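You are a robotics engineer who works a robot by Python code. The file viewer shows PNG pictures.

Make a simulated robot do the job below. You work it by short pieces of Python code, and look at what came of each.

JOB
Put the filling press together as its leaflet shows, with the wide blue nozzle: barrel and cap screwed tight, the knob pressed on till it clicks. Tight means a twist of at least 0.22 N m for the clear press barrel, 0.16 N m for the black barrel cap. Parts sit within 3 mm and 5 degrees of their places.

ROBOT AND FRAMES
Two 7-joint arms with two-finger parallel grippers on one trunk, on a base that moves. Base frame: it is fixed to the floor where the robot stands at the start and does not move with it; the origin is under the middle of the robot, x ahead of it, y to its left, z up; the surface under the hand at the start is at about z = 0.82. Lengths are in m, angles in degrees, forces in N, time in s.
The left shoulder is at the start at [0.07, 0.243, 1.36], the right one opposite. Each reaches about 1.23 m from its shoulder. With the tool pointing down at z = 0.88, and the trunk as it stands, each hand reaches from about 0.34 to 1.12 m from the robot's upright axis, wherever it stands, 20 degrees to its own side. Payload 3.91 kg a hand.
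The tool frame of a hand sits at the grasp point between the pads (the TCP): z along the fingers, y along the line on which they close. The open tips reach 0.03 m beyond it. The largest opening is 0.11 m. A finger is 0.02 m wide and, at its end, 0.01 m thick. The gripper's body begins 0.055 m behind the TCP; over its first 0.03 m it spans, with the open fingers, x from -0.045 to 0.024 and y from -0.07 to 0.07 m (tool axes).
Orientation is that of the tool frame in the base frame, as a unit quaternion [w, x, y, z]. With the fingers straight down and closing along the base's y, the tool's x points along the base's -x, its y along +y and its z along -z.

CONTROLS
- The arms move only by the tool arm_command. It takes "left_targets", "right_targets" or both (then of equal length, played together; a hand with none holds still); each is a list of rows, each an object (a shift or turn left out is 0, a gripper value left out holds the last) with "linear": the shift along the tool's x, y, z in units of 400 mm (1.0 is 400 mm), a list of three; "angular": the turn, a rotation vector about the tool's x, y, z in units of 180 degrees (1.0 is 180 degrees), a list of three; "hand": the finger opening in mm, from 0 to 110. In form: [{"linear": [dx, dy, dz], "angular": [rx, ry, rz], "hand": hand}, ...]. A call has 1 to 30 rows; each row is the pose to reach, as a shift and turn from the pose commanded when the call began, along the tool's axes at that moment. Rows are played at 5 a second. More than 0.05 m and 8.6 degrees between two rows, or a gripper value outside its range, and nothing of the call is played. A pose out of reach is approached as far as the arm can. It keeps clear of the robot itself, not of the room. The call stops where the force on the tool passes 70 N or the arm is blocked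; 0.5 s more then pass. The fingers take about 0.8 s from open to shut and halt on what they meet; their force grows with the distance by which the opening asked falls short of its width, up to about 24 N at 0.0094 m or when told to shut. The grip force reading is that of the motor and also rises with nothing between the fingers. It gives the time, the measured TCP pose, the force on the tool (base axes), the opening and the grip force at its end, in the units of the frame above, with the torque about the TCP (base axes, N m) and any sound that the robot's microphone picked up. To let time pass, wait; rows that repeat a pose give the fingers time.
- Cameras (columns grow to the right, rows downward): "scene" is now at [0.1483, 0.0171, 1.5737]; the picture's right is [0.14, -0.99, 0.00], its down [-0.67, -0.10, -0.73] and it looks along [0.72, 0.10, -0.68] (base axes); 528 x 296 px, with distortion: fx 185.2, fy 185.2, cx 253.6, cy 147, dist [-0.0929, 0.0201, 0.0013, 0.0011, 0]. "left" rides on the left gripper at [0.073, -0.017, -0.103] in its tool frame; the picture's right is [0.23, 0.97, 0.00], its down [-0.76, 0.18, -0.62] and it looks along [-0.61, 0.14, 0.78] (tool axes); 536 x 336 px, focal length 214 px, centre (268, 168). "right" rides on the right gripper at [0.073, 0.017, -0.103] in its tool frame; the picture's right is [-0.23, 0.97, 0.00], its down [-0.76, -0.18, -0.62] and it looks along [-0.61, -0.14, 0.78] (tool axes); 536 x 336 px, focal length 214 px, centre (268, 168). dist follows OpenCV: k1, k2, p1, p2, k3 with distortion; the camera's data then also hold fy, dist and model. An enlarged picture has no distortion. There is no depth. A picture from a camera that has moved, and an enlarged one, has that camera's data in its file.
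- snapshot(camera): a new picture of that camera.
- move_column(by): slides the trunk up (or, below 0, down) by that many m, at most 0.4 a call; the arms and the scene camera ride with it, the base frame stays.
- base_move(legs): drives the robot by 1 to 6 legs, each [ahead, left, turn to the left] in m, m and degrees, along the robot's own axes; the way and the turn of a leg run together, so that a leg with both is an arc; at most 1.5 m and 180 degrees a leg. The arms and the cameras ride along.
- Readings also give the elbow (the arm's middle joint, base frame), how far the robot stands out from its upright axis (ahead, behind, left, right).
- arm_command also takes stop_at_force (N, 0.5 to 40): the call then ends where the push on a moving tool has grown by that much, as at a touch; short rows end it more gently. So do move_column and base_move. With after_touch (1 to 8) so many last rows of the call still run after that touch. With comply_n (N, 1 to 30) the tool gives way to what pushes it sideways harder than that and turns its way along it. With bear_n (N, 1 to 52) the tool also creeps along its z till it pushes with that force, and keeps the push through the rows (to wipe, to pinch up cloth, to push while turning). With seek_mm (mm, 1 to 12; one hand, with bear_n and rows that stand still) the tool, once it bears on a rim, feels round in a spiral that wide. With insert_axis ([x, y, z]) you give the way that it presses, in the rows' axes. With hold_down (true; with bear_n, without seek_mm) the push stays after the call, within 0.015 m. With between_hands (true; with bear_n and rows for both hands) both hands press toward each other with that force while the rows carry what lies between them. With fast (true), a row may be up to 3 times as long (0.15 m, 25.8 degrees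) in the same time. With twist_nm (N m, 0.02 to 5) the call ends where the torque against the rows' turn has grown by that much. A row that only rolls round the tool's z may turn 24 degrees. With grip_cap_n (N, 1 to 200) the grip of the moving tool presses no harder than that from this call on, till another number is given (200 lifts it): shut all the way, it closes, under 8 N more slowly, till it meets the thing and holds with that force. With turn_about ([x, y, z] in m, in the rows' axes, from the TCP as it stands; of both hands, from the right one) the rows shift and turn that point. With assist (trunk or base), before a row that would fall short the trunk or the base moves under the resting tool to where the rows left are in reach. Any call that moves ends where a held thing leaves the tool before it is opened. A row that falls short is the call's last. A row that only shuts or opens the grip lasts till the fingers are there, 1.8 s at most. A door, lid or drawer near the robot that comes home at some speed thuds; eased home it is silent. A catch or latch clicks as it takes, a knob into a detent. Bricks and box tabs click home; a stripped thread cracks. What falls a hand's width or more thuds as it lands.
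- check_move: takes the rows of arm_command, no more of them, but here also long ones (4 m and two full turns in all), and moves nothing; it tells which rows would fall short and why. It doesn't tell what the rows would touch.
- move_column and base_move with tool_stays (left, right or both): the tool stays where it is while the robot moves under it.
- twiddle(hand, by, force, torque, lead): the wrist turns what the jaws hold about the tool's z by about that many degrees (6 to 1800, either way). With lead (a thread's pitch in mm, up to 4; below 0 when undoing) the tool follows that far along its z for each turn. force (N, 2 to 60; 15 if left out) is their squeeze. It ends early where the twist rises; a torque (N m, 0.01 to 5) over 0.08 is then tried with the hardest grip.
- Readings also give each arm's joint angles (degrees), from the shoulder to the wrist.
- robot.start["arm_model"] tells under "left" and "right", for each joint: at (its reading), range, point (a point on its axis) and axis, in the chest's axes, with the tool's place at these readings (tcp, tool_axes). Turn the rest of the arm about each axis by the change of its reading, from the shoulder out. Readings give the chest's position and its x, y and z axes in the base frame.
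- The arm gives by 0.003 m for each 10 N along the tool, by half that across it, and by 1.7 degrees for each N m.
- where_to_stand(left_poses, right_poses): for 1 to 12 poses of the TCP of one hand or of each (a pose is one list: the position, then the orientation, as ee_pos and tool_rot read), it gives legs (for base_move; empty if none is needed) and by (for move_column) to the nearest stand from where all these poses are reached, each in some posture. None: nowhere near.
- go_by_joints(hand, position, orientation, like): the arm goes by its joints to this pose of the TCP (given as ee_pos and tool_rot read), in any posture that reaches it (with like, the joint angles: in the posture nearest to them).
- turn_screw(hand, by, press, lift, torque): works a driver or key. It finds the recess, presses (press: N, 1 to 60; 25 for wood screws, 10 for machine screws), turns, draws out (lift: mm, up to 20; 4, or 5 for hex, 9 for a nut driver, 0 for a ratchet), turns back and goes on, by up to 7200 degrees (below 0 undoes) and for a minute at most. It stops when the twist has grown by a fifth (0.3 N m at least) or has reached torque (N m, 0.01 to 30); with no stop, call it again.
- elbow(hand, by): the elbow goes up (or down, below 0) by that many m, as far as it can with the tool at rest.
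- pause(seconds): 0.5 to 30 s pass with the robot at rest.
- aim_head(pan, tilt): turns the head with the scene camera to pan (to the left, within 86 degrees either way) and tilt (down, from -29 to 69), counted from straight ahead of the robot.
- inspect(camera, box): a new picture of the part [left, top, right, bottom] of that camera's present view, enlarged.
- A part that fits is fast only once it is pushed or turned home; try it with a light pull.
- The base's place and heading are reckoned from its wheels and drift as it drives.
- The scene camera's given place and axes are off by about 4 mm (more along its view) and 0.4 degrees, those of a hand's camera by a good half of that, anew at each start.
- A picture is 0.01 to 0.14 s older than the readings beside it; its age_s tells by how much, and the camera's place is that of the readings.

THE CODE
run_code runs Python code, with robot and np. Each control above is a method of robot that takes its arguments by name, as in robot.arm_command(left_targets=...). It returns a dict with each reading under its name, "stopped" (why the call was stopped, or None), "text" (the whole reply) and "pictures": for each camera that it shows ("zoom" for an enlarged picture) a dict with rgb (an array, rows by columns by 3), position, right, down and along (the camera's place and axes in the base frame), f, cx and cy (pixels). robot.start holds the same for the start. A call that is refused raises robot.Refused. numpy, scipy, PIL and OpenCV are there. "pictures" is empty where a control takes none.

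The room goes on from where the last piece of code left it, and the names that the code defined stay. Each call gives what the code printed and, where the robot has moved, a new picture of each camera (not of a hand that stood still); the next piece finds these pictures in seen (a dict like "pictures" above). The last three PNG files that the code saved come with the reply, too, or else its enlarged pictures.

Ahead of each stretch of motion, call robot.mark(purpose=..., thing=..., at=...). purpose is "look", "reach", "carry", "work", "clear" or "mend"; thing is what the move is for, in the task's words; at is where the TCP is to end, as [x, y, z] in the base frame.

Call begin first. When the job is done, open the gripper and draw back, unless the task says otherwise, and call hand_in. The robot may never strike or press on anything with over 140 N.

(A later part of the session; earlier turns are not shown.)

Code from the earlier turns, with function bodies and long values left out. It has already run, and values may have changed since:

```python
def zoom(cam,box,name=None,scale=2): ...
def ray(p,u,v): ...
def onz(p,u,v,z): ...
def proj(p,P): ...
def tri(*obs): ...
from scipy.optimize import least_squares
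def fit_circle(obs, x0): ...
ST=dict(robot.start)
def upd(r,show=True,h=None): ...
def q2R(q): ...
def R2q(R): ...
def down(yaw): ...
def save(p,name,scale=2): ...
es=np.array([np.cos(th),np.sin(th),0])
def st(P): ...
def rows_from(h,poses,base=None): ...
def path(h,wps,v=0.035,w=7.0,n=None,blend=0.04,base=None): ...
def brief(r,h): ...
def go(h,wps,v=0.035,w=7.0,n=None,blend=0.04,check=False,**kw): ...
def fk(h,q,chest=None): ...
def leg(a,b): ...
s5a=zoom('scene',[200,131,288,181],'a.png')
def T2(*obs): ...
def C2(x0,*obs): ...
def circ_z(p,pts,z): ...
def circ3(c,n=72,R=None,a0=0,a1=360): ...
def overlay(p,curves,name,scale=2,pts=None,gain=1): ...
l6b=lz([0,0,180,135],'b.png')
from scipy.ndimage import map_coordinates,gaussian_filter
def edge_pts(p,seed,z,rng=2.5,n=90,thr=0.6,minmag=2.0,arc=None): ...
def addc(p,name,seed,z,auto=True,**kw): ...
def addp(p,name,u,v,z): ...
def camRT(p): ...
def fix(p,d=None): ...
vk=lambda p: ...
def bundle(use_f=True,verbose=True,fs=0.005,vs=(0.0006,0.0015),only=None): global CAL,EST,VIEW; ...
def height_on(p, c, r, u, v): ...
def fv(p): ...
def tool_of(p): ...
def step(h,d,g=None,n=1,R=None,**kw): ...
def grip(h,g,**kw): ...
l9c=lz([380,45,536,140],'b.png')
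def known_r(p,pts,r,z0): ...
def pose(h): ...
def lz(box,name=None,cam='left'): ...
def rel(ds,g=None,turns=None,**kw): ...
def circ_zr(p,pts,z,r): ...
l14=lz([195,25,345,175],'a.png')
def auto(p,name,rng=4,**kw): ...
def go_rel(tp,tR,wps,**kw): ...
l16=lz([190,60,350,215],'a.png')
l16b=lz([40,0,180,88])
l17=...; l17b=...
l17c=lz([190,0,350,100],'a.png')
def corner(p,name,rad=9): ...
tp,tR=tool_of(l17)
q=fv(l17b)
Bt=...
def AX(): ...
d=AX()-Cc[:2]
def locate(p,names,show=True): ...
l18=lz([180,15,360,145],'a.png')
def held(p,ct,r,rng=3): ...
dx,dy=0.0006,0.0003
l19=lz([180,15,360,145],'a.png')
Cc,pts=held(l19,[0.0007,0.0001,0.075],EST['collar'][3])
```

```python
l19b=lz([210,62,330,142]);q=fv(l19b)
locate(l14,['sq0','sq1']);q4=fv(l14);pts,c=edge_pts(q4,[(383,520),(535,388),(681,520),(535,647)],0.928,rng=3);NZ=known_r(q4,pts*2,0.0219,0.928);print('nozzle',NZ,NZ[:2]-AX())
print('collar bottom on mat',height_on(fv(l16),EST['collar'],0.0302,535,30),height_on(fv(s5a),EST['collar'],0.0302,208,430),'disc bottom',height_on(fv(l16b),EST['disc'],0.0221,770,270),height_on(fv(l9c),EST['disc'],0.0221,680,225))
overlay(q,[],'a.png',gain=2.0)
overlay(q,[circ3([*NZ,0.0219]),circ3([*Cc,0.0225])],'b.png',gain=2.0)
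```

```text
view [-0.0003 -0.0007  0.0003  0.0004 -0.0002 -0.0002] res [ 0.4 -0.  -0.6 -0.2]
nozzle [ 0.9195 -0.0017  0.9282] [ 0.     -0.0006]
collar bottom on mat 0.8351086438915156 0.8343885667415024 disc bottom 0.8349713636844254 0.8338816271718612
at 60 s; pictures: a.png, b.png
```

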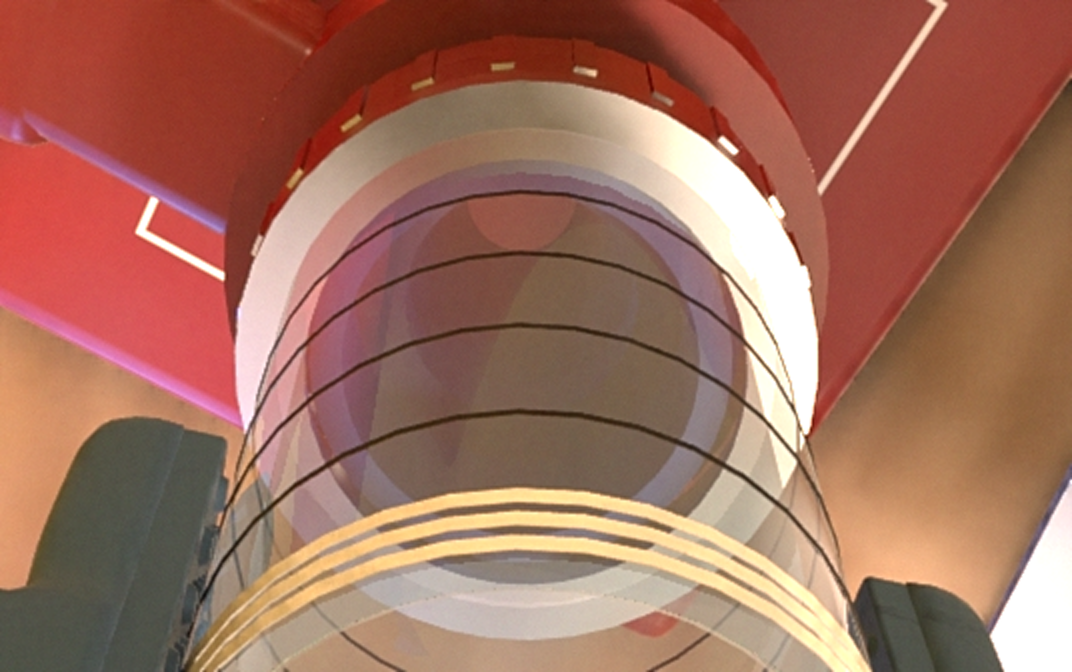

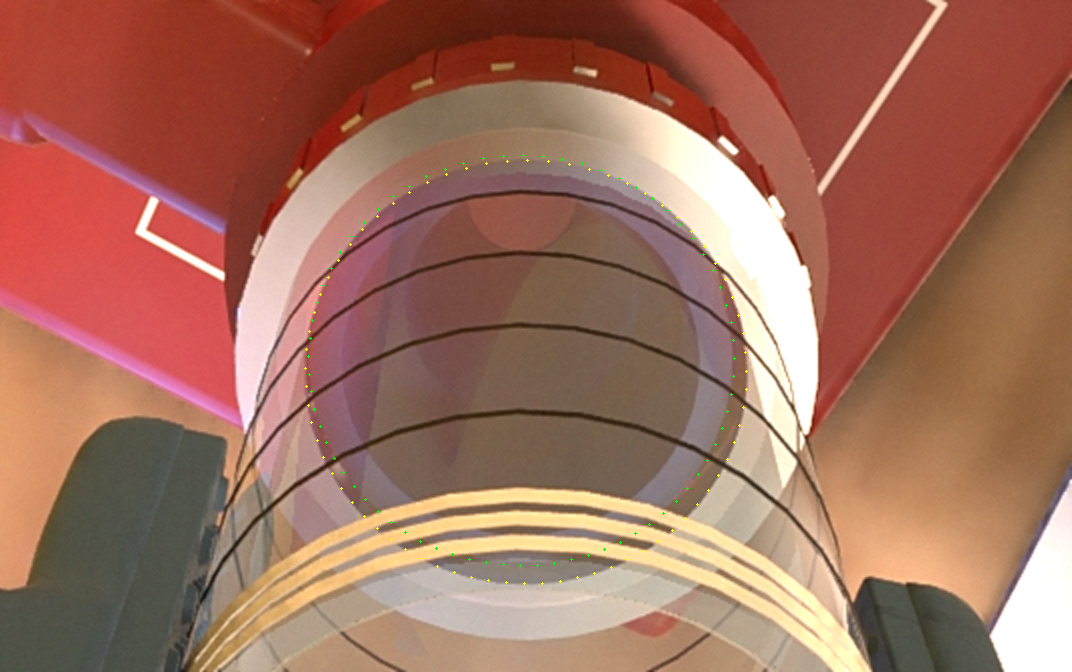

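```python
dx,dy=-0.0002,-0.0005
r=rel([[dx,dy,-z] for z in(0.0,0.002,0.005,0.008,0.011,0.014)],stop_at_force=7)
l20=lz([180,15,360,145]);U=locate(l20,['sq0','sq2','sq3'])
Cc,pts=held(l20,[0.0007,0.0001,0.075],EST['collar'][3]);print('offset',AX()-Cc[:2])
l20b=lz([210,62,330,142]);overlay(l20b,[],'a.png',gain=2.0)
```

```text
left t 61.7 pos [ 0.9212 -0.0005  1.0061] yaw 12.0 z-axis [ 0.0032 -0.0004 -1.    ] F [1.3, 1.2, -0.1] T [0.01, -0.04, 0.02] w 0.0494 gf 24.4 
  q [53.8, -2.3, -54.9, 56.6, 40.1, -94.1, 158.0] elb [1.3292, 0.3102, 1.1952] stopped: stopped in row 4 (left hand): the force on the tool changed by as much as was asked; the commanded pose now lies on the row's line, as far along as the tool got
  > left joints allow a turn about the tool's z of: [340.0, -30.0]
  > stops so far: 1
  > stopped in row 4 (left hand): the force on the tool changed by as much as was asked; the commanded pose now lies on the row's line, as far along as the tool got
  pic pose [ 0.9212 -0.0005  1.0061] [ 0.0032 -0.0004 -1.    ]
view [ 0.0001 -0.001  -0.0005  0.0011  0.0003 -0.0003] res [ 0.2 -0.6  0.1 -0.  -0.2  0.2]
held: at z [ 0.9196 -0.0012  0.9308  0.0296] by size [ 0.9196 -0.0011  0.9306] in tool [0.0007 0.     0.0752] 76 tool [ 0.9201 -0.0009  1.0058] [ 0.0022 -0.0008 -1.    ]
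offset [-0.0001  0.0001]
at 62 s; pictures: scene, a.png
```

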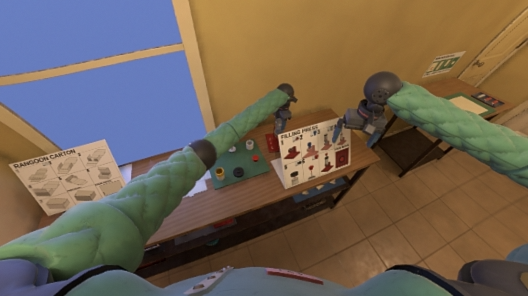

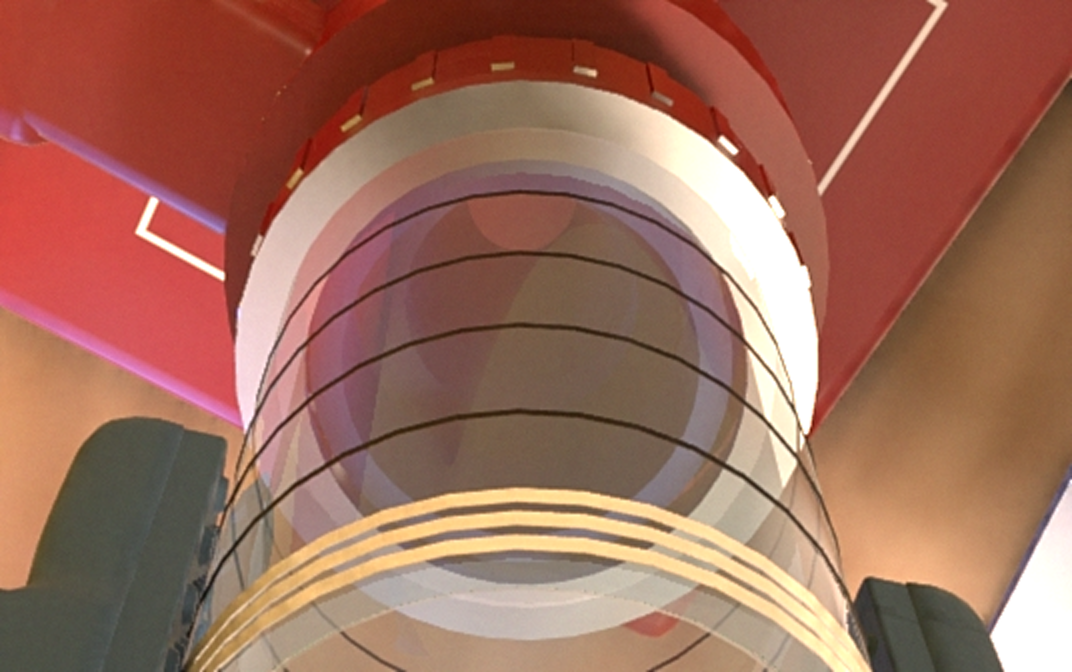

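```python
robot.mark(purpose='work',thing='clear press barrel',at=[0.92,-0.001,0.996])
def screw(total,per,**kw):
    n=int(round(abs(total)/per));rows=[{'angular':[0,0,float(((total*(i+1)/n+180)%360-180)/180)]} for i in range(n)]
    r=upd(robot.arm_command(left_targets=rows,**kw),False);brief(r,'left');return r
r=screw(96,8,bear_n=8,twist_nm=0.12,turn_about=[0.0007,0,0])
l21=lz([170,5,370,150],'a.png');print(pose('left')[0])
print([ (n,proj(fv(l21),EST[n])[0]*2) for n in('sq0','sq1','sq2','sq3')])
s21=lz([235,100,323,150],'c.png',cam='scene')
```

```text
left t 64.5 pos [ 0.9198 -0.0011  1.005 ] yaw -83.7 z-axis [-0.0011 -0.0013 -1.    ] F [5.5, 10.3, 7.5] T [-0.06, 0.04, 0.06] w 0.0494 gf 23.7 
  q [58.7, 0.3, -65.6, 56.0, 51.0, -89.5, 66.1] elb [1.3434, 0.2822, 1.2251] stopped: None
  > left joints allow a turn about the tool's z of: [240.0, -120.0]
  > stops so far: 1
[ 0.9198 -0.0011  1.005 ]
[('sq0', array([434.405 ,  76.7646])), ('sq1', array([754.402 , 245.3487])), ('sq2', array([600.5648, 532.8389])), ('sq3', array([325.5522, 416.7883]))]
at 64 s; pictures: scene, left, a.png, c.png
```

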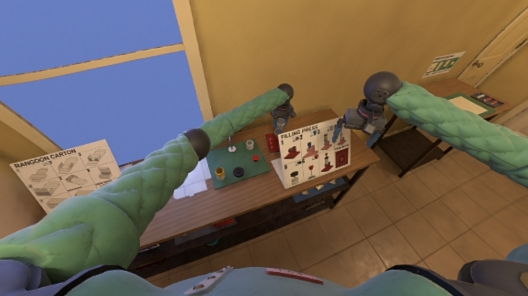

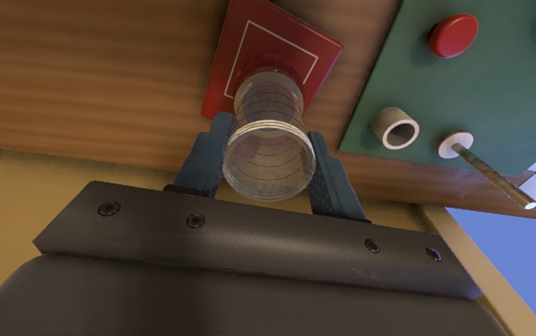

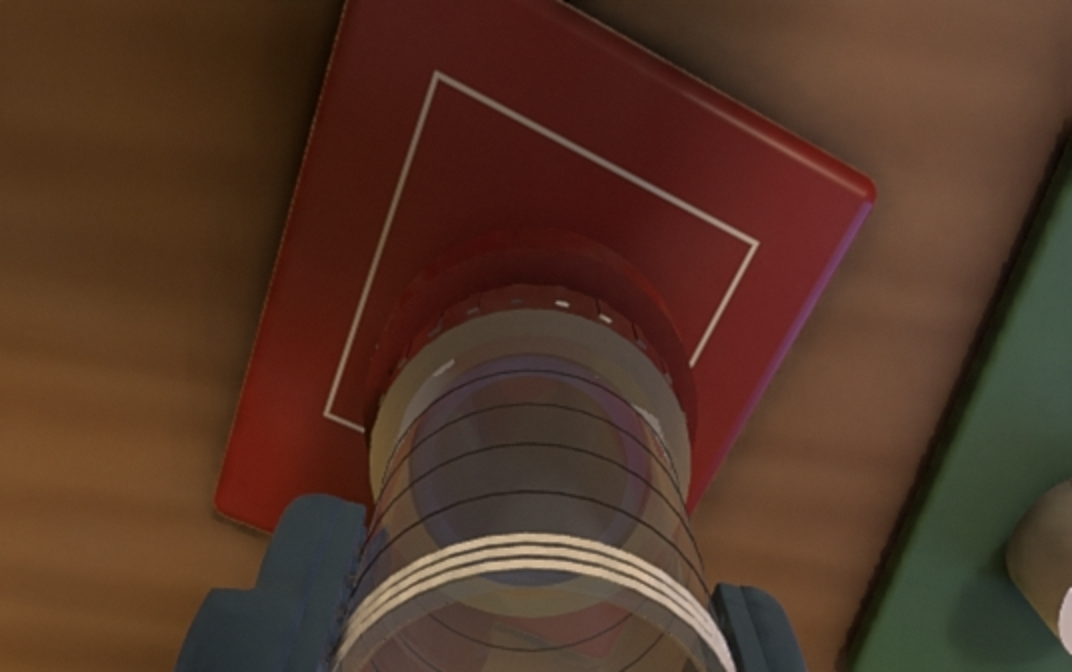

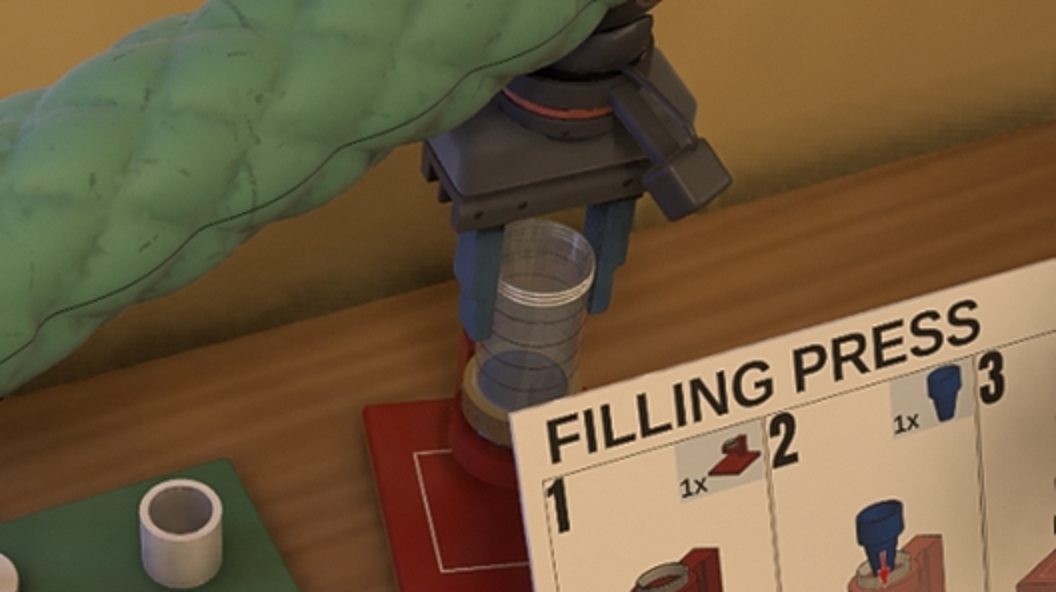

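```python
def screw(total,per,shift=(0,0,0),**kw):
    p,R=pose('left');l=(R.inv().apply(shift)/0.4).tolist()
    n=int(round(abs(total)/per));rows=[{'linear':l,'angular':[0,0,float(((total*(i+1)/n+180)%360-180)/180)]} for i in range(n)]
    r=upd(robot.arm_command(left_targets=rows,**kw),False);brief(r,'left');return r
r=screw(224,8,shift=(0.0007,0.0013,0),bear_n=8,twist_nm=0.12)
l22=lz([170,5,370,150],'a.png');print(pose('left')[0])
print([ (n,proj(fv(l22),EST[n])[0]*2) for n in('sq0','sq1','sq2','sq3')])
s22=lz([235,100,323,150],'c.png',cam='scene')
```

```text
left t 70.5 pos [ 0.9202 -0.0007  1.003 ] yaw 52.4 z-axis [ 0.0013  0.0016 -1.    ] F [3.2, 3.3, 8.1] T [-0.05, 0.02, 0.09] w 0.0494 gf 23.4 
  q [67.2, 2.5, -83.5, 55.8, 67.8, -81.4, -153.0] elb [1.3547, 0.2483, 1.2871] stopped: None
  > left joints allow a turn about the tool's z of: [20.0, -350.0]
  > stops so far: 1
[ 0.9202 -0.0007  1.003 ]
[('sq0', array([728.1144, 431.749 ])), ('sq1', array([443.967 , 528.0466])), ('sq2', array([309.3557, 225.2983])), ('sq3', array([644.6405,  83.7766]))]
at 71 s; pictures: scene, left, a.png, c.png
```

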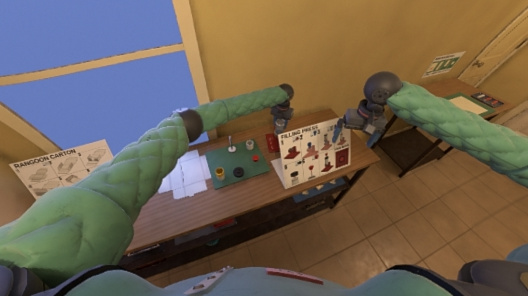

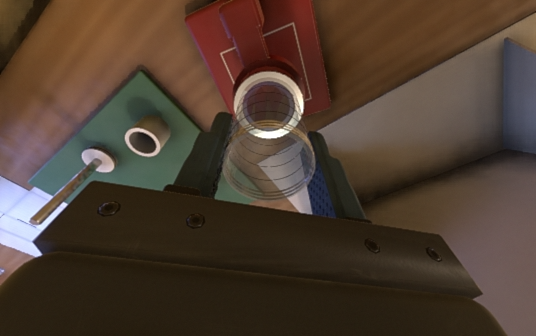

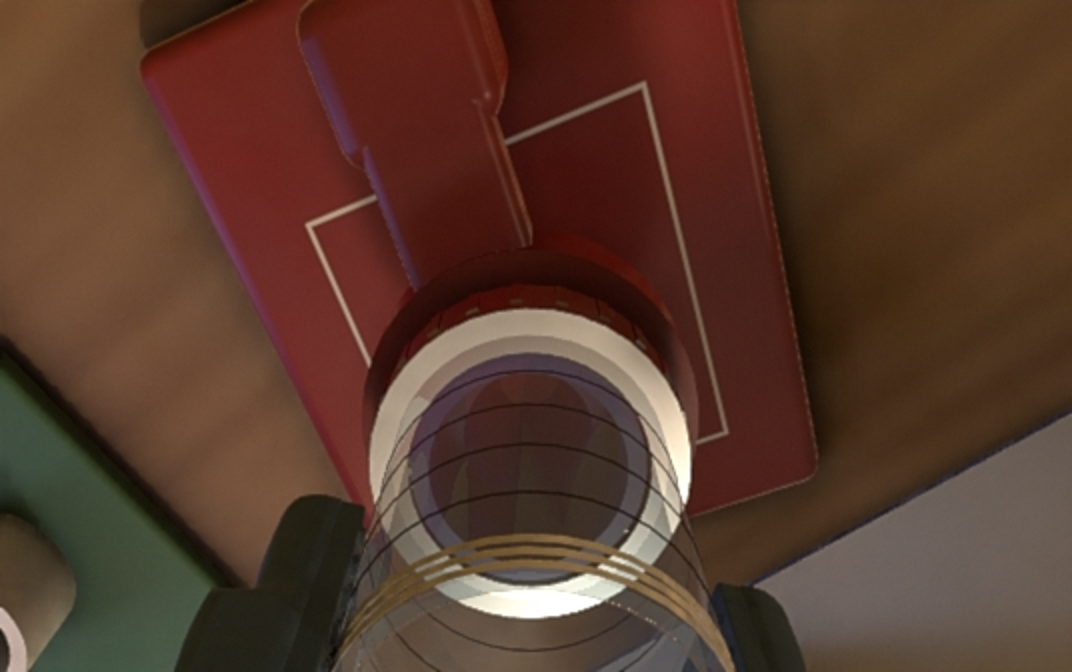

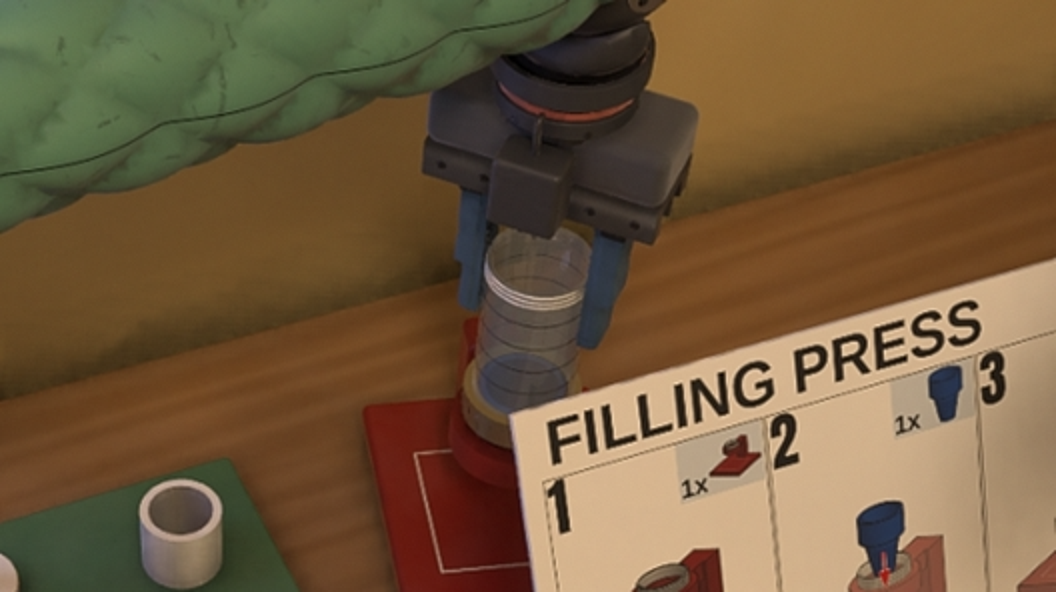

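```python
def rewind(total,g,shift=(0,0,0),per=22):
    p,R=pose('left');l=(R.inv().apply(shift)/0.4).tolist();n=int(np.ceil(total/per))+1
    wt=np.ones(n);wt[0]=wt[-1]=0.5;a=-total*np.cumsum(wt)/wt.sum()
    rows=[{'hand':g}]+[{'linear':l,'angular':[0,0,float(((x+180)%360-180)/180)]} for x in a]
    if np.any(shift): rows[1]['angular']=[0,0,-8/180];rows[2]['angular']=[0,0,float(max(a[1],-31.5)/180)]
    r=upd(robot.arm_command(left_targets=rows),False);brief(r,'left');return r
r=rewind(316,64,shift=(0.0002,0,0.002))
l23=lz([180,15,360,145],'a.png');U=locate(l23,['sq0','sq2','sq3']);tp,tR=tool_of(l23)
Cc,pts=held(l23,tR.inv().apply(np.r_[AX(),0.9275]-tp),EST['collar'][3]);print('offset',AX()-Cc[:2])
```

```text
left t 75.5 pos [ 0.9214 -0.0011  1.0012] yaw 8.1 z-axis [ 0.0009  0.001  -1.    ] F [-0.8, -0.1, -0.3] T [0.01, -0.03, -0.01] w 0.0639 gf 0.0 
  q [48.9, -6.5, -42.6, 56.3, 27.1, -97.5, 148.0] elb [1.2978, 0.342, 1.1631] stopped: None
  > left joints allow a turn about the tool's z of: [330.0, -30.0]
  > stops so far: 1
no sq2
view [ 0.0001 -0.001  -0.0005  0.001   0.0002 -0.0002] res [ 0.  -0.5  0.   0.1]
held: at z [ 0.9198 -0.0011  0.9275  0.0297] by size [ 0.9196 -0.0012  0.9281] in tool [0.0007 0.0003 0.0727] 79 tool [ 0.9203 -0.0014  1.0009] [-0.      0.0007 -1.    ]
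offset [-0.0001  0.0001]
at 75 s; pictures: scene, left, a.png
```

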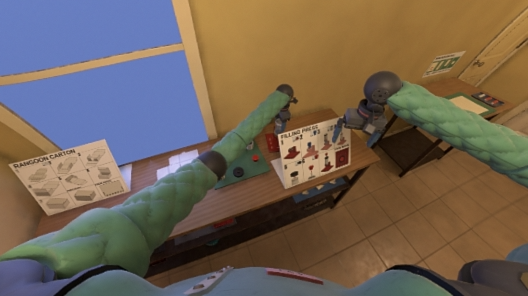

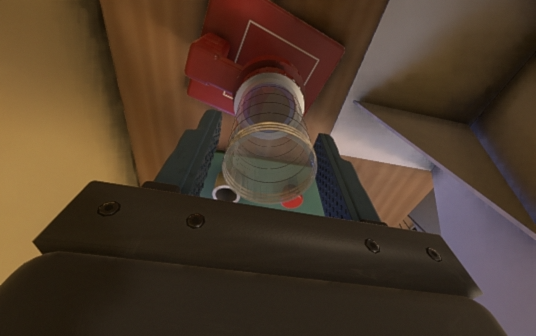

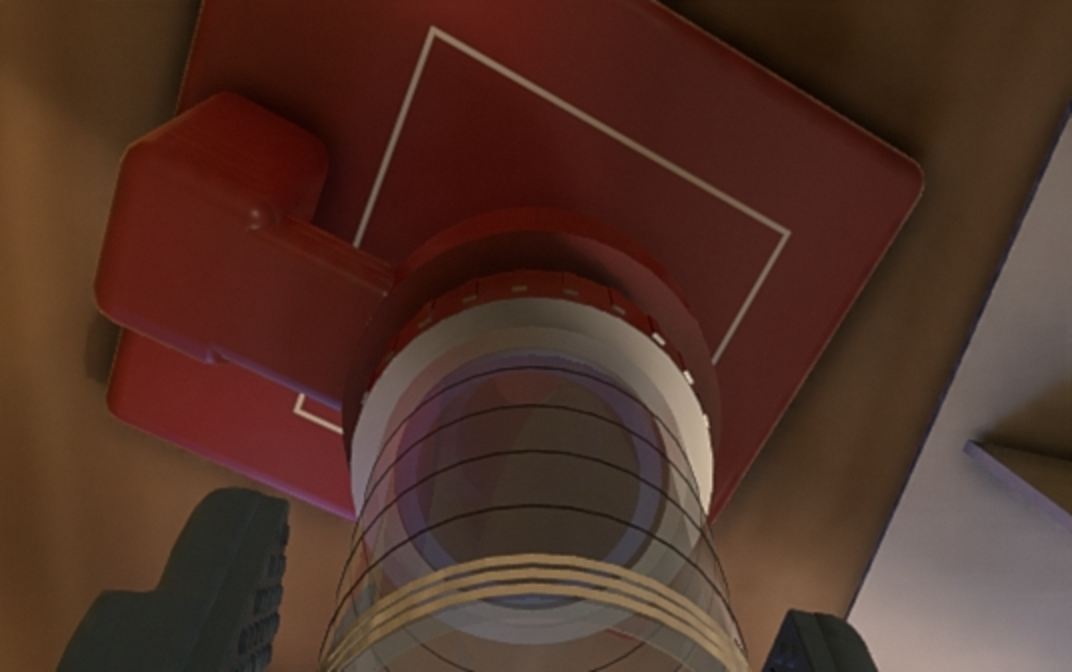

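```python
r=grip('left',38)
r=screw(310,10.4,bear_n=8,twist_nm=0.14)
l24=lz([170,5,370,150],'a.png');print(pose('left')[0])
print([ (n,proj(fv(l24),EST[n])[0]*2) for n in('sq0','sq1','sq2','sq3')])
s24=lz([235,100,323,150],'c.png',cam='scene')
```

```text
left t 76.0 pos [ 0.9191 -0.001   1.0014] yaw 8.2 z-axis [ 0.0024  0.0022 -1.    ] F [-2.4, 1.5, 0.0] T [-0.04, 0.02, 0.04] w 0.0497 gf 24.2 
  q [48.9, -6.6, -42.6, 56.1, 27.2, -97.6, 148.1] elb [1.2996, 0.3404, 1.1657] stopped: None
  > left_mean force: [-0.11, 1.5, -0.15]
  > right_mean force: [-0.22, -0.1, -0.07]
  > left joints allow a turn about the tool's z of: [330.0, -30.0]
  > stops so far: 1
left t 82.5 pos [ 0.9204 -0.0009  0.9985] yaw 58.3 z-axis [-0.0001  0.0027 -1.    ] F [3.9, 3.6, 7.5] T [-0.03, 0.04, 0.0] w 0.0496 gf 24.2 
  q [64.4, 2.1, -78.3, 55.6, 62.9, -83.5, -148.3] elb [1.3542, 0.2591, 1.268] stopped: None
  > left joints allow a turn about the tool's z of: [20.0, -340.0]
  > stops so far: 1
[ 0.9204 -0.0009  0.9985]
[('sq0', array([717.9562, 457.395 ])), ('sq1', array([423.7763, 525.6964])), ('sq2', array([315.7337, 203.5097])), ('sq3', array([670.5831, 101.4025]))]
at 82 s; pictures: scene, left, a.png, c.png
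```

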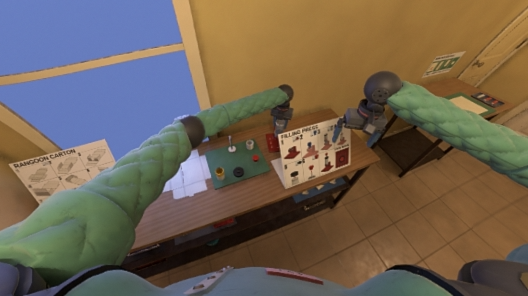

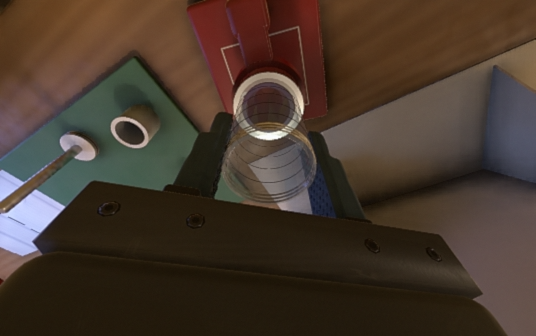

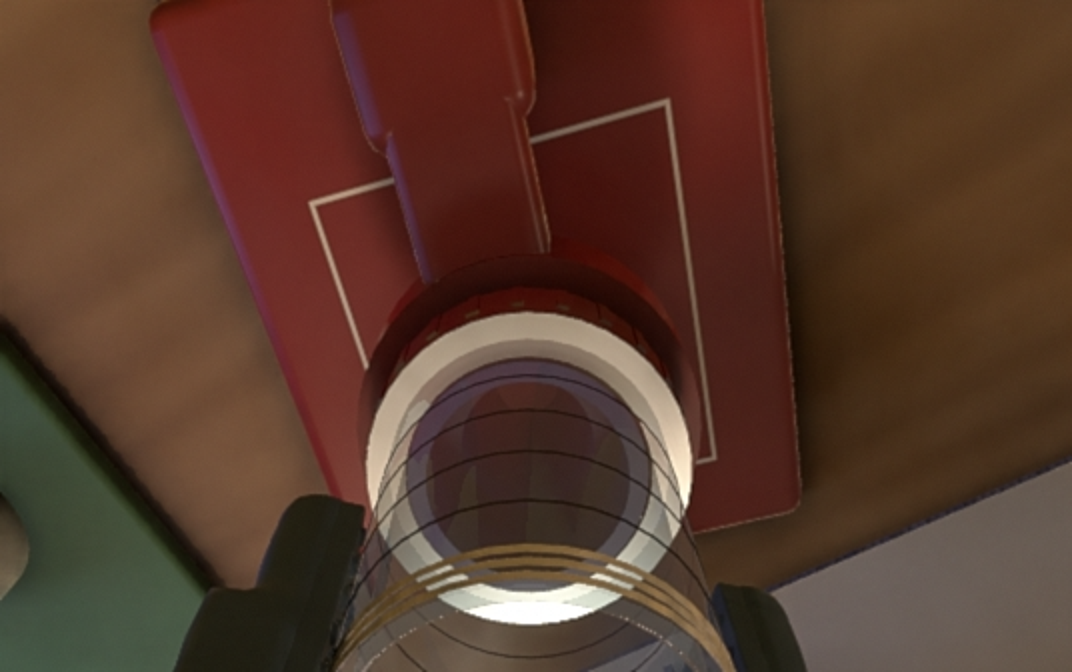

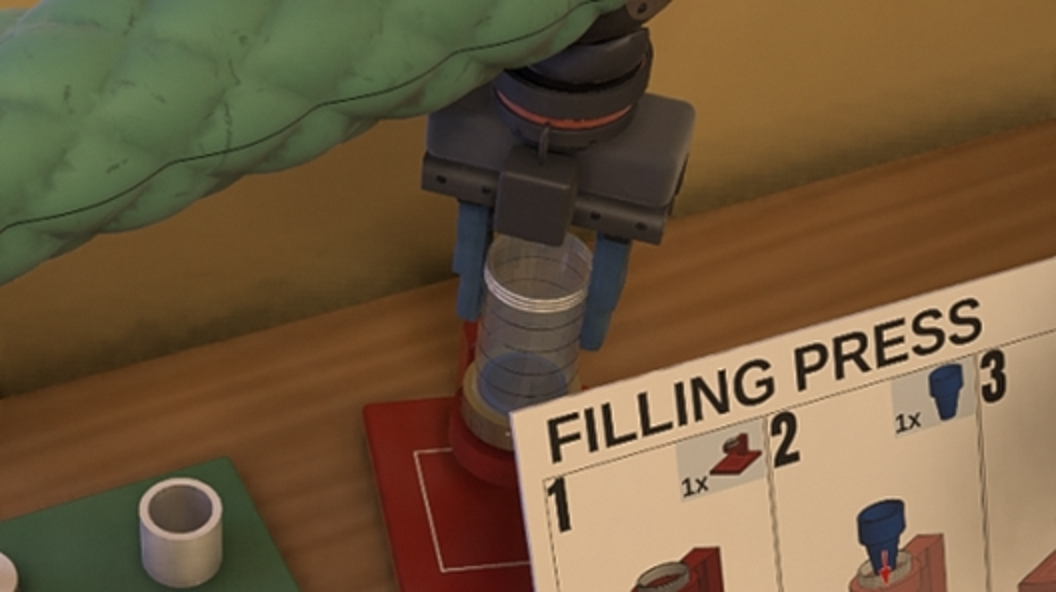

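```python
r=rewind(270,64,shift=(0.0003,0.0003,0.004))
l25=lz([170,5,370,150]);U=locate(l25,['sq0','sq3']);tp,tR=tool_of(l25)
Cc,pts=held(l25,tR.inv().apply(np.r_[AX(),0.925]-tp),EST['collar'][3]);print('offset',AX()-Cc[:2])
if not r['stopped'] and np.linalg.norm(tR.inv().apply(Cc-tp)[:2]-[0.0007,0])<0.0015:
    r=grip('left',38)
    r=screw(272,9.1,bear_n=8,twist_nm=0.14)
    l26=lz([170,5,370,150],'a.png');print(pose('left')[0])
    print([ (n,proj(fv(l26),EST[n])[0]*2) for n in('sq0','sq1','sq2','sq3')])
    s26=lz([235,100,323,150],'c.png',cam='scene')
```

```text
left t 86.5 pos [ 0.92   -0.0008  0.9989] yaw -31.7 z-axis [-0.0013  0.0046 -1.    ] F [0.1, 0.2, -0.4] T [-0.02, -0.03, 0.01] w 0.0636 gf 0.0 
  q [47.9, -7.5, -40.1, 56.2, 24.6, -98.1, 106.9] elb [1.2911, 0.3479, 1.1535] stopped: None
  > left joints allow a turn about the tool's z of: [290.0, -70.0]
  > stops so far: 1
view [ 0.0001 -0.      0.0001 -0.      0.0001 -0.    ] res [-0.1 -0.1  0.2  0.1]
held: at z [ 0.9197 -0.0011  0.925   0.0297] by size [ 0.9194 -0.001   0.9257] in tool [ 0.0002 -0.0009  0.0731] 76 tool [ 0.9201 -0.0007  0.9988] [-0.0012  0.0047 -1.    ]
offset [ 0.0001 -0.    ]
left t 87.9 pos [ 0.9211 -0.0008  0.9991] yaw -31.7 z-axis [ 0.      0.0043 -1.    ] F [3.0, -2.6, 1.1] T [0.01, 0.02, -0.01] w 0.0498 gf 23.9 
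  q [48.0, -7.5, -40.1, 56.1, 24.6, -98.1, 106.8] elb [1.2905, 0.3487, 1.1587] stopped: None
  > left_mean force: [0.9, -0.87, -0.03]
  > right_mean force: [0.15, 0.07, 0.19]
  > left joints allow a turn about the tool's z of: [290.0, -70.0]
  > stops so far: 1
left t 94.3 pos [0.9202 0.0007 0.9946] yaw 56.3 z-axis [-0.0015 -0.0003 -1.    ] F [5.4, 2.7, 9.2] T [-0.01, 0.09, 0.02] w 0.0498 gf 24.2 
  q [62.6, 1.7, -74.9, 55.6, 59.6, -84.9, -151.3] elb [1.3508, 0.266, 1.2558] stopped: None
  > left joints allow a turn about the tool's z of: [20.0, -340.0]
  > stops so far: 1
[0.9202 0.0007 0.9946]
[('sq0', array([721.9813, 453.1758])), ('sq1', array([425.9978, 532.5923])), ('sq2', array([305.1146, 211.2864])), ('sq3', array([660.6814,  92.5915]))]
at 94 s; pictures: scene, a.png, c.png
```

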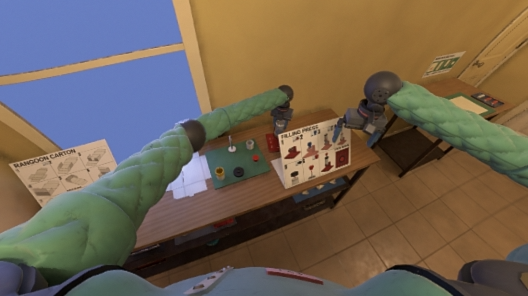

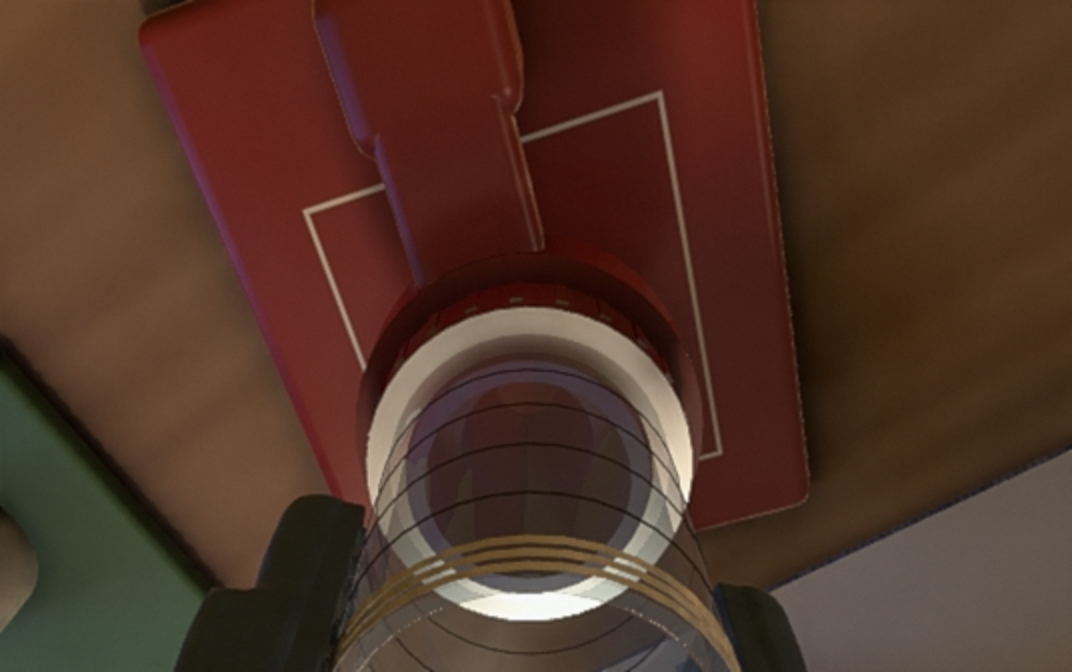

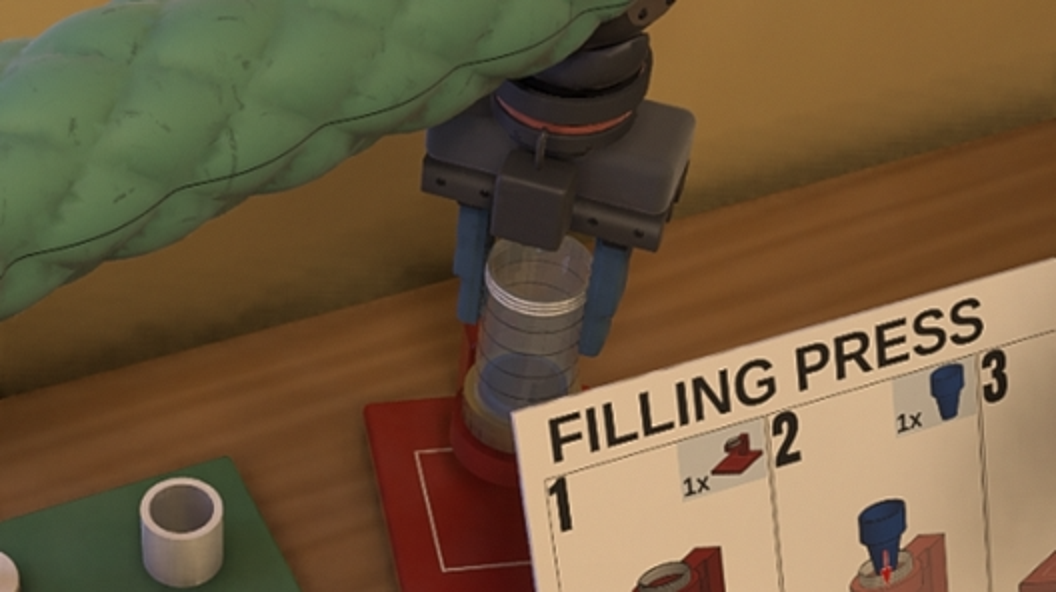

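```python
LC=np.array([0.987,0.163,1.086]);LE=[LC-es*s for s in np.linspace(0,0.41,20)]+[LC+np.array([-0.027,0.152,-0.265])*s for s in np.linspace(0,1,20)]
def leaf_clear(q):
    p,R,pts=fk('left',q);S=np.r_[np.linspace(pts[3],pts[4],10),np.linspace(pts[4],pts[5],30)]
    return np.min(np.linalg.norm(S[:,None]-np.array(LE)[None],axis=2)),p
for q in([47.9,-7.5,-40.1,56.2,24.6,-98.1,106.9],[58.8,-0.4,-71.7,50.9,54.7,-82.7,49.2],ST['left_joint angles']): print(leaf_clear(q))
U=locate(l26,['sq2','sq3']);tp,tR=tool_of(l26)
Cc,pts=held(l26,tR.inv().apply(np.r_[AX(),0.923]-tp),EST['collar'][3])
for z in(0.904,0.906,0.908): print(circ_z(fv(l6b),[(60,176),(170,205),(280,265),(380,350),(440,435),(465,525),(450,585),(370,620)],z))
```

```text
(np.float64(0.114732306859275), array([0.9207, 0.0087, 1.0093]))
(np.float64(0.12338781730769884), array([0.9196, 0.008 , 0.9557]))
(np.float64(0.15914660557344054), array([0.919 , 0.0083, 1.0055]))
view [ 0.     -0.     -0.0003  0.0002  0.     -0.0001] res [-0.3  0.2  0.3 -0.2]
held: at z [ 0.9194 -0.0013  0.923   0.0295] by size [ 0.9195 -0.001   0.9224] in tool [ 0.0015 -0.0005  0.0725] 87 tool [0.92   0.0005 0.9949] [-0.0016 -0.0004 -1.    ]
[ 0.9177 -0.0025  0.904   0.034 ]
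[ 0.9196 -0.0016  0.906   0.0336]
[ 0.9216 -0.0006  0.908   0.0332]
at 94 s; pictures: none, as the robot has not moved
```

```python
r=rewind(280,64,shift=(0.0,-0.0004,0.004))
l27=lz([170,5,370,150]);U=locate(l27,['sq0','sq3']);tp,tR=tool_of(l27)
Cc,pts=held(l27,tR.inv().apply(np.r_[AX(),0.923]-tp),EST['collar'][3]);print('offset',AX()-Cc[:2],leaf_clear(ST['left_joint angles']))
if not r['stopped'] and np.linalg.norm(tR.inv().apply(Cc-tp)[:2]-[0.0007,0])<0.0015:
    r=grip('left',38)
    r=screw(270,9,bear_n=8,twist_nm=0.14)
    l28=lz([170,5,370,150],'a.png');print(pose('left')[0])
    print([ (n,proj(fv(l28),EST[n])[0]*2) for n in('sq0','sq1','sq2','sq3')])
    s28=lz([235,100,323,150],'c.png',cam='scene')
```

```text
left t 99.0 pos [ 0.9204 -0.0007  0.9964] yaw -23.9 z-axis [-0.0027 -0.0026 -1.    ] F [0.7, -0.3, -0.1] T [-0.01, 0.02, 0.03] w 0.064 gf 0.1 
  q [45.4, -10.6, -32.8, 56.2, 16.3, -99.0, 110.8] elb [1.2728, 0.3698, 1.1437] stopped: None
  > left joints allow a turn about the tool's z of: [300.0, -60.0]
  > stops so far: 1
view [-0.0006  0.0001  0.0002 -0.0002 -0.0003 -0.0006] res [-0.3 -0.4  0.1  0.4]
held: at z [ 0.9196 -0.001   0.923   0.0297] by size [ 0.9193 -0.001   0.9238] in tool [0.0012 0.0003 0.0726] 73 tool [ 0.9204 -0.0014  0.9964] [-0.0026 -0.0033 -1.    ]
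offset [ 0.0002 -0.0001] (np.float64(0.10096367395960659), array([0.9193, 0.0072, 1.0049]))
left t 99.6 pos [ 0.9213 -0.0012  0.9955] yaw -23.8 z-axis [-0.0016 -0.0032 -1.    ] F [-1.5, -1.3, 0.4] T [0.08, -0.05, 0.03] w 0.0506 gf 23.9 
  q [45.4, -10.6, -32.8, 56.2, 16.2, -99.1, 110.8] elb [1.2728, 0.3698, 1.1437] stopped: None
  > left_mean force: [-0.37, -0.68, -0.19]
  > right_mean force: [0.0, 0.02, -0.09]
  > left joints allow a turn about the tool's z of: [300.0, -60.0]
  > stops so far: 1
left t 104.0 pos [ 0.9192 -0.0002  0.9946] yaw 174.2 z-axis [ 0.0004  0.0018 -1.    ] F [2.1, -0.5, 1.6] T [0.06, 0.04, -0.22] w 0.0506 gf 24.1 
  q [54.6, -1.6, -57.5, 56.0, 42.7, -92.4, -39.1] elb [1.3326, 0.3034, 1.2002] stopped: stopped in row 20 (left hand): the torque grew by the amount asked; the commanded pose is now the measured one
  > left joints allow a turn about the tool's z of: [140.0, -200.0]
  > stops so far: 1
  > stopped in row 20 (left hand): the torque grew by the amount asked; the commanded pose is now the measured one
[ 0.9192 -0.0002  0.9946]
[('sq0', array([349.8246, 472.2141])), ('sq1', array([387.9824, 113.3871])), ('sq2', array([750.0863, 203.2334])), ('sq3', array([647.8293, 531.3702]))]
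at 104 s; pictures: scene, left, a.png, c.png
```

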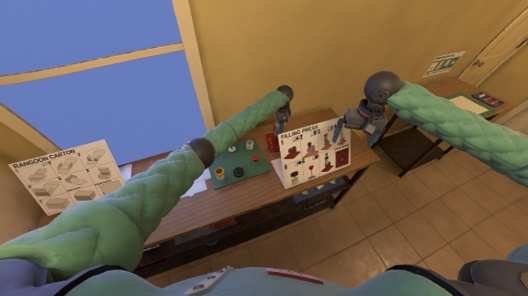

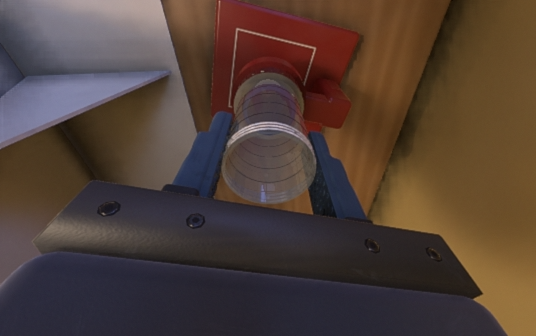

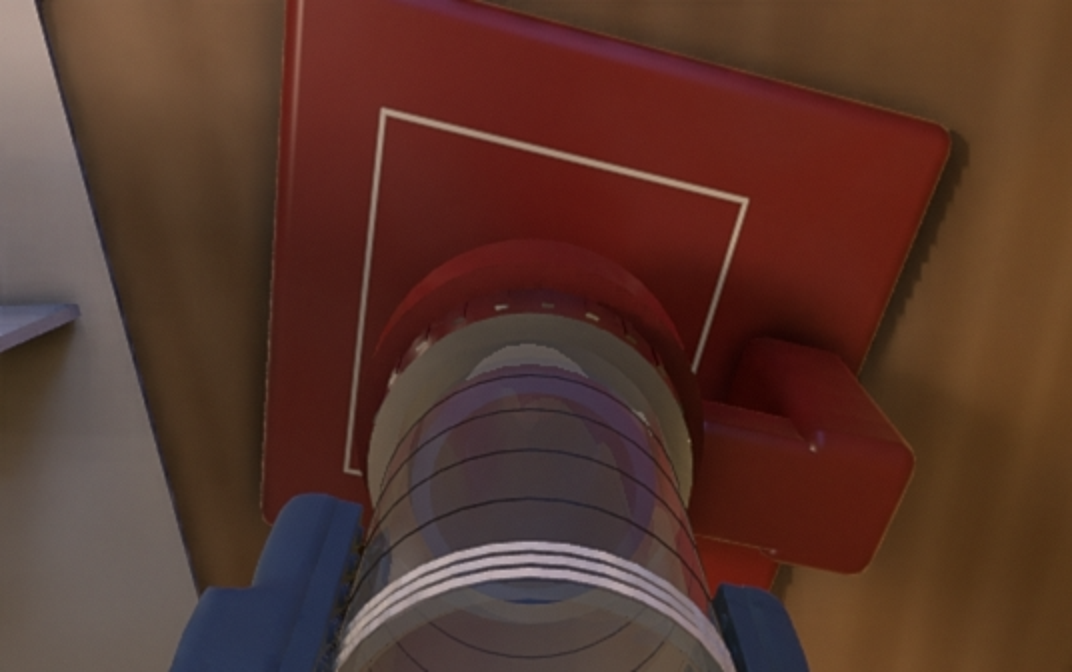

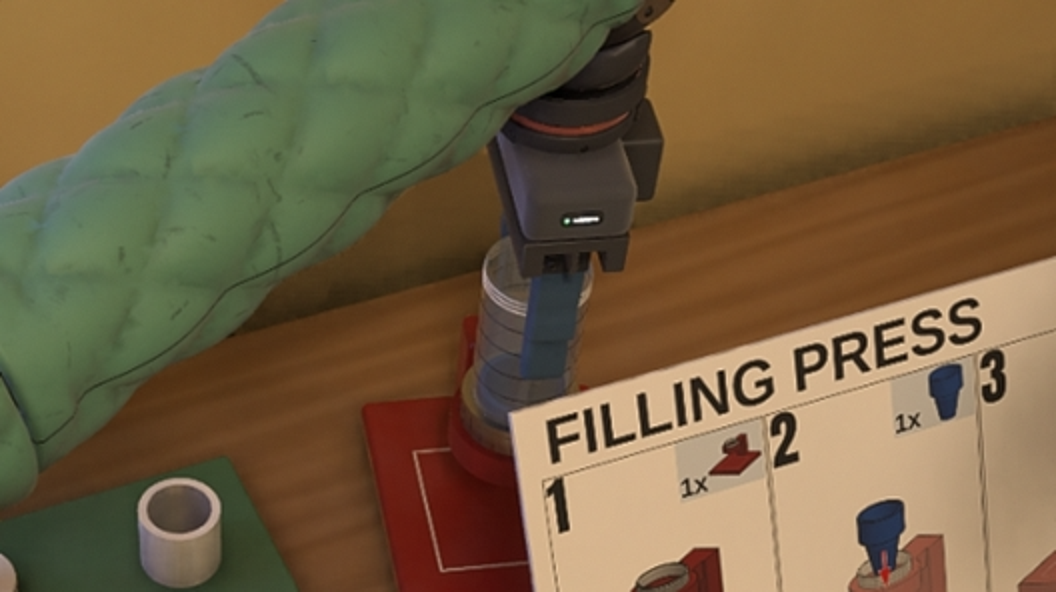

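```python
r=screw(5,1.25,bear_n=8,twist_nm=0.75)
l29=lz([170,5,370,150],'a.png');U=locate(l29,['sq1','sq2'])
```

```text
left t 105.2 pos [ 0.921  -0.0021  0.9939] yaw 170.2 z-axis [ 0.0009  0.0016 -1.    ] F [1.7, -1.3, 8.8] T [0.06, 0.02, 0.31] w 0.0506 gf 23.4 
  q [54.9, -1.7, -58.0, 55.5, 43.2, -92.1, -43.0] elb [1.3307, 0.3033, 1.1983] stopped: None
  > left joints allow a turn about the tool's z of: [130.0, -210.0]
  > stops so far: 1
view [-0.0008  0.0015  0.0008 -0.0015 -0.0006 -0.0004] res [-0.4  0.4  0.   0.2]
at 105 s; pictures: scene, left, a.png
```

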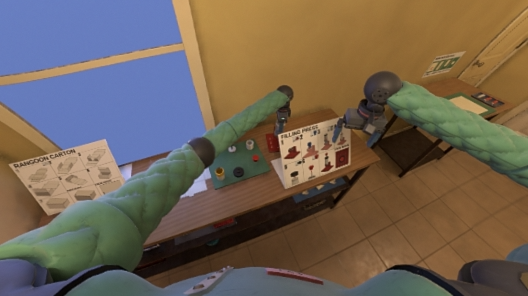

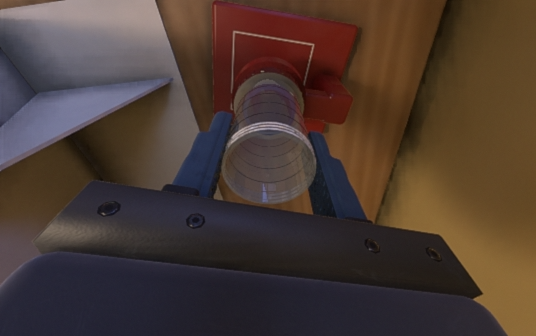

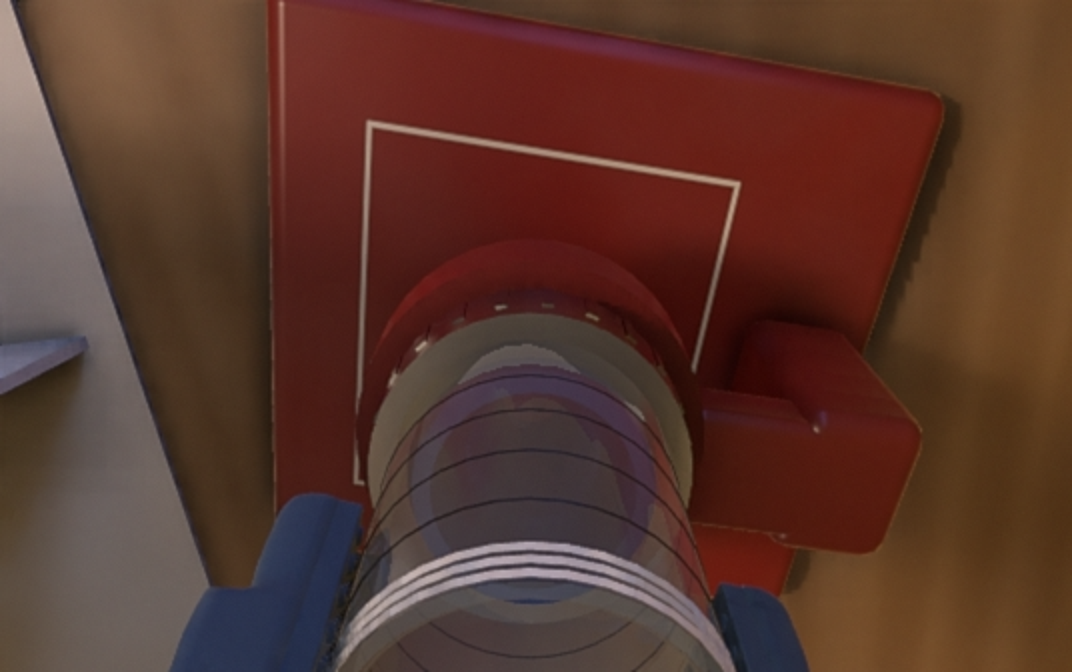

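```python
r=screw(3,1.0,bear_n=8,twist_nm=0.3)
l30=lz([170,5,370,150],'a.png');U=locate(l30,['sq1','sq2']);tp,tR=tool_of(l30)
Cc,pts=held(l30,tR.inv().apply(np.r_[AX(),0.922]-tp),EST['collar'][3])
```

```text
left t 106.1 pos [ 0.92   -0.0021  0.9945] yaw 167.3 z-axis [ 0.0021  0.0004 -1.    ] F [1.1, -1.0, 9.3] T [0.03, 0.0, 0.31] w 0.0506 gf 23.9 
  q [55.0, -1.6, -58.4, 55.5, 43.6, -91.9, -45.8] elb [1.3311, 0.3015, 1.2028] stopped: None
  > left joints allow a turn about the tool's z of: [130.0, -210.0]
  > stops so far: 1
view [-0.0009  0.0008  0.0005 -0.0009 -0.0007 -0.0004] res [-0.1  0.2 -0.2  0.2]
held: at z [ 0.9196 -0.001   0.922   0.0295] by size [ 0.9195 -0.001   0.9217] in tool [ 0.0005 -0.0001  0.073 ] 71 tool [ 0.9189 -0.0011  0.9947] [ 0.0012  0.0012 -1.    ]
at 106 s; pictures: scene, left, a.png
```

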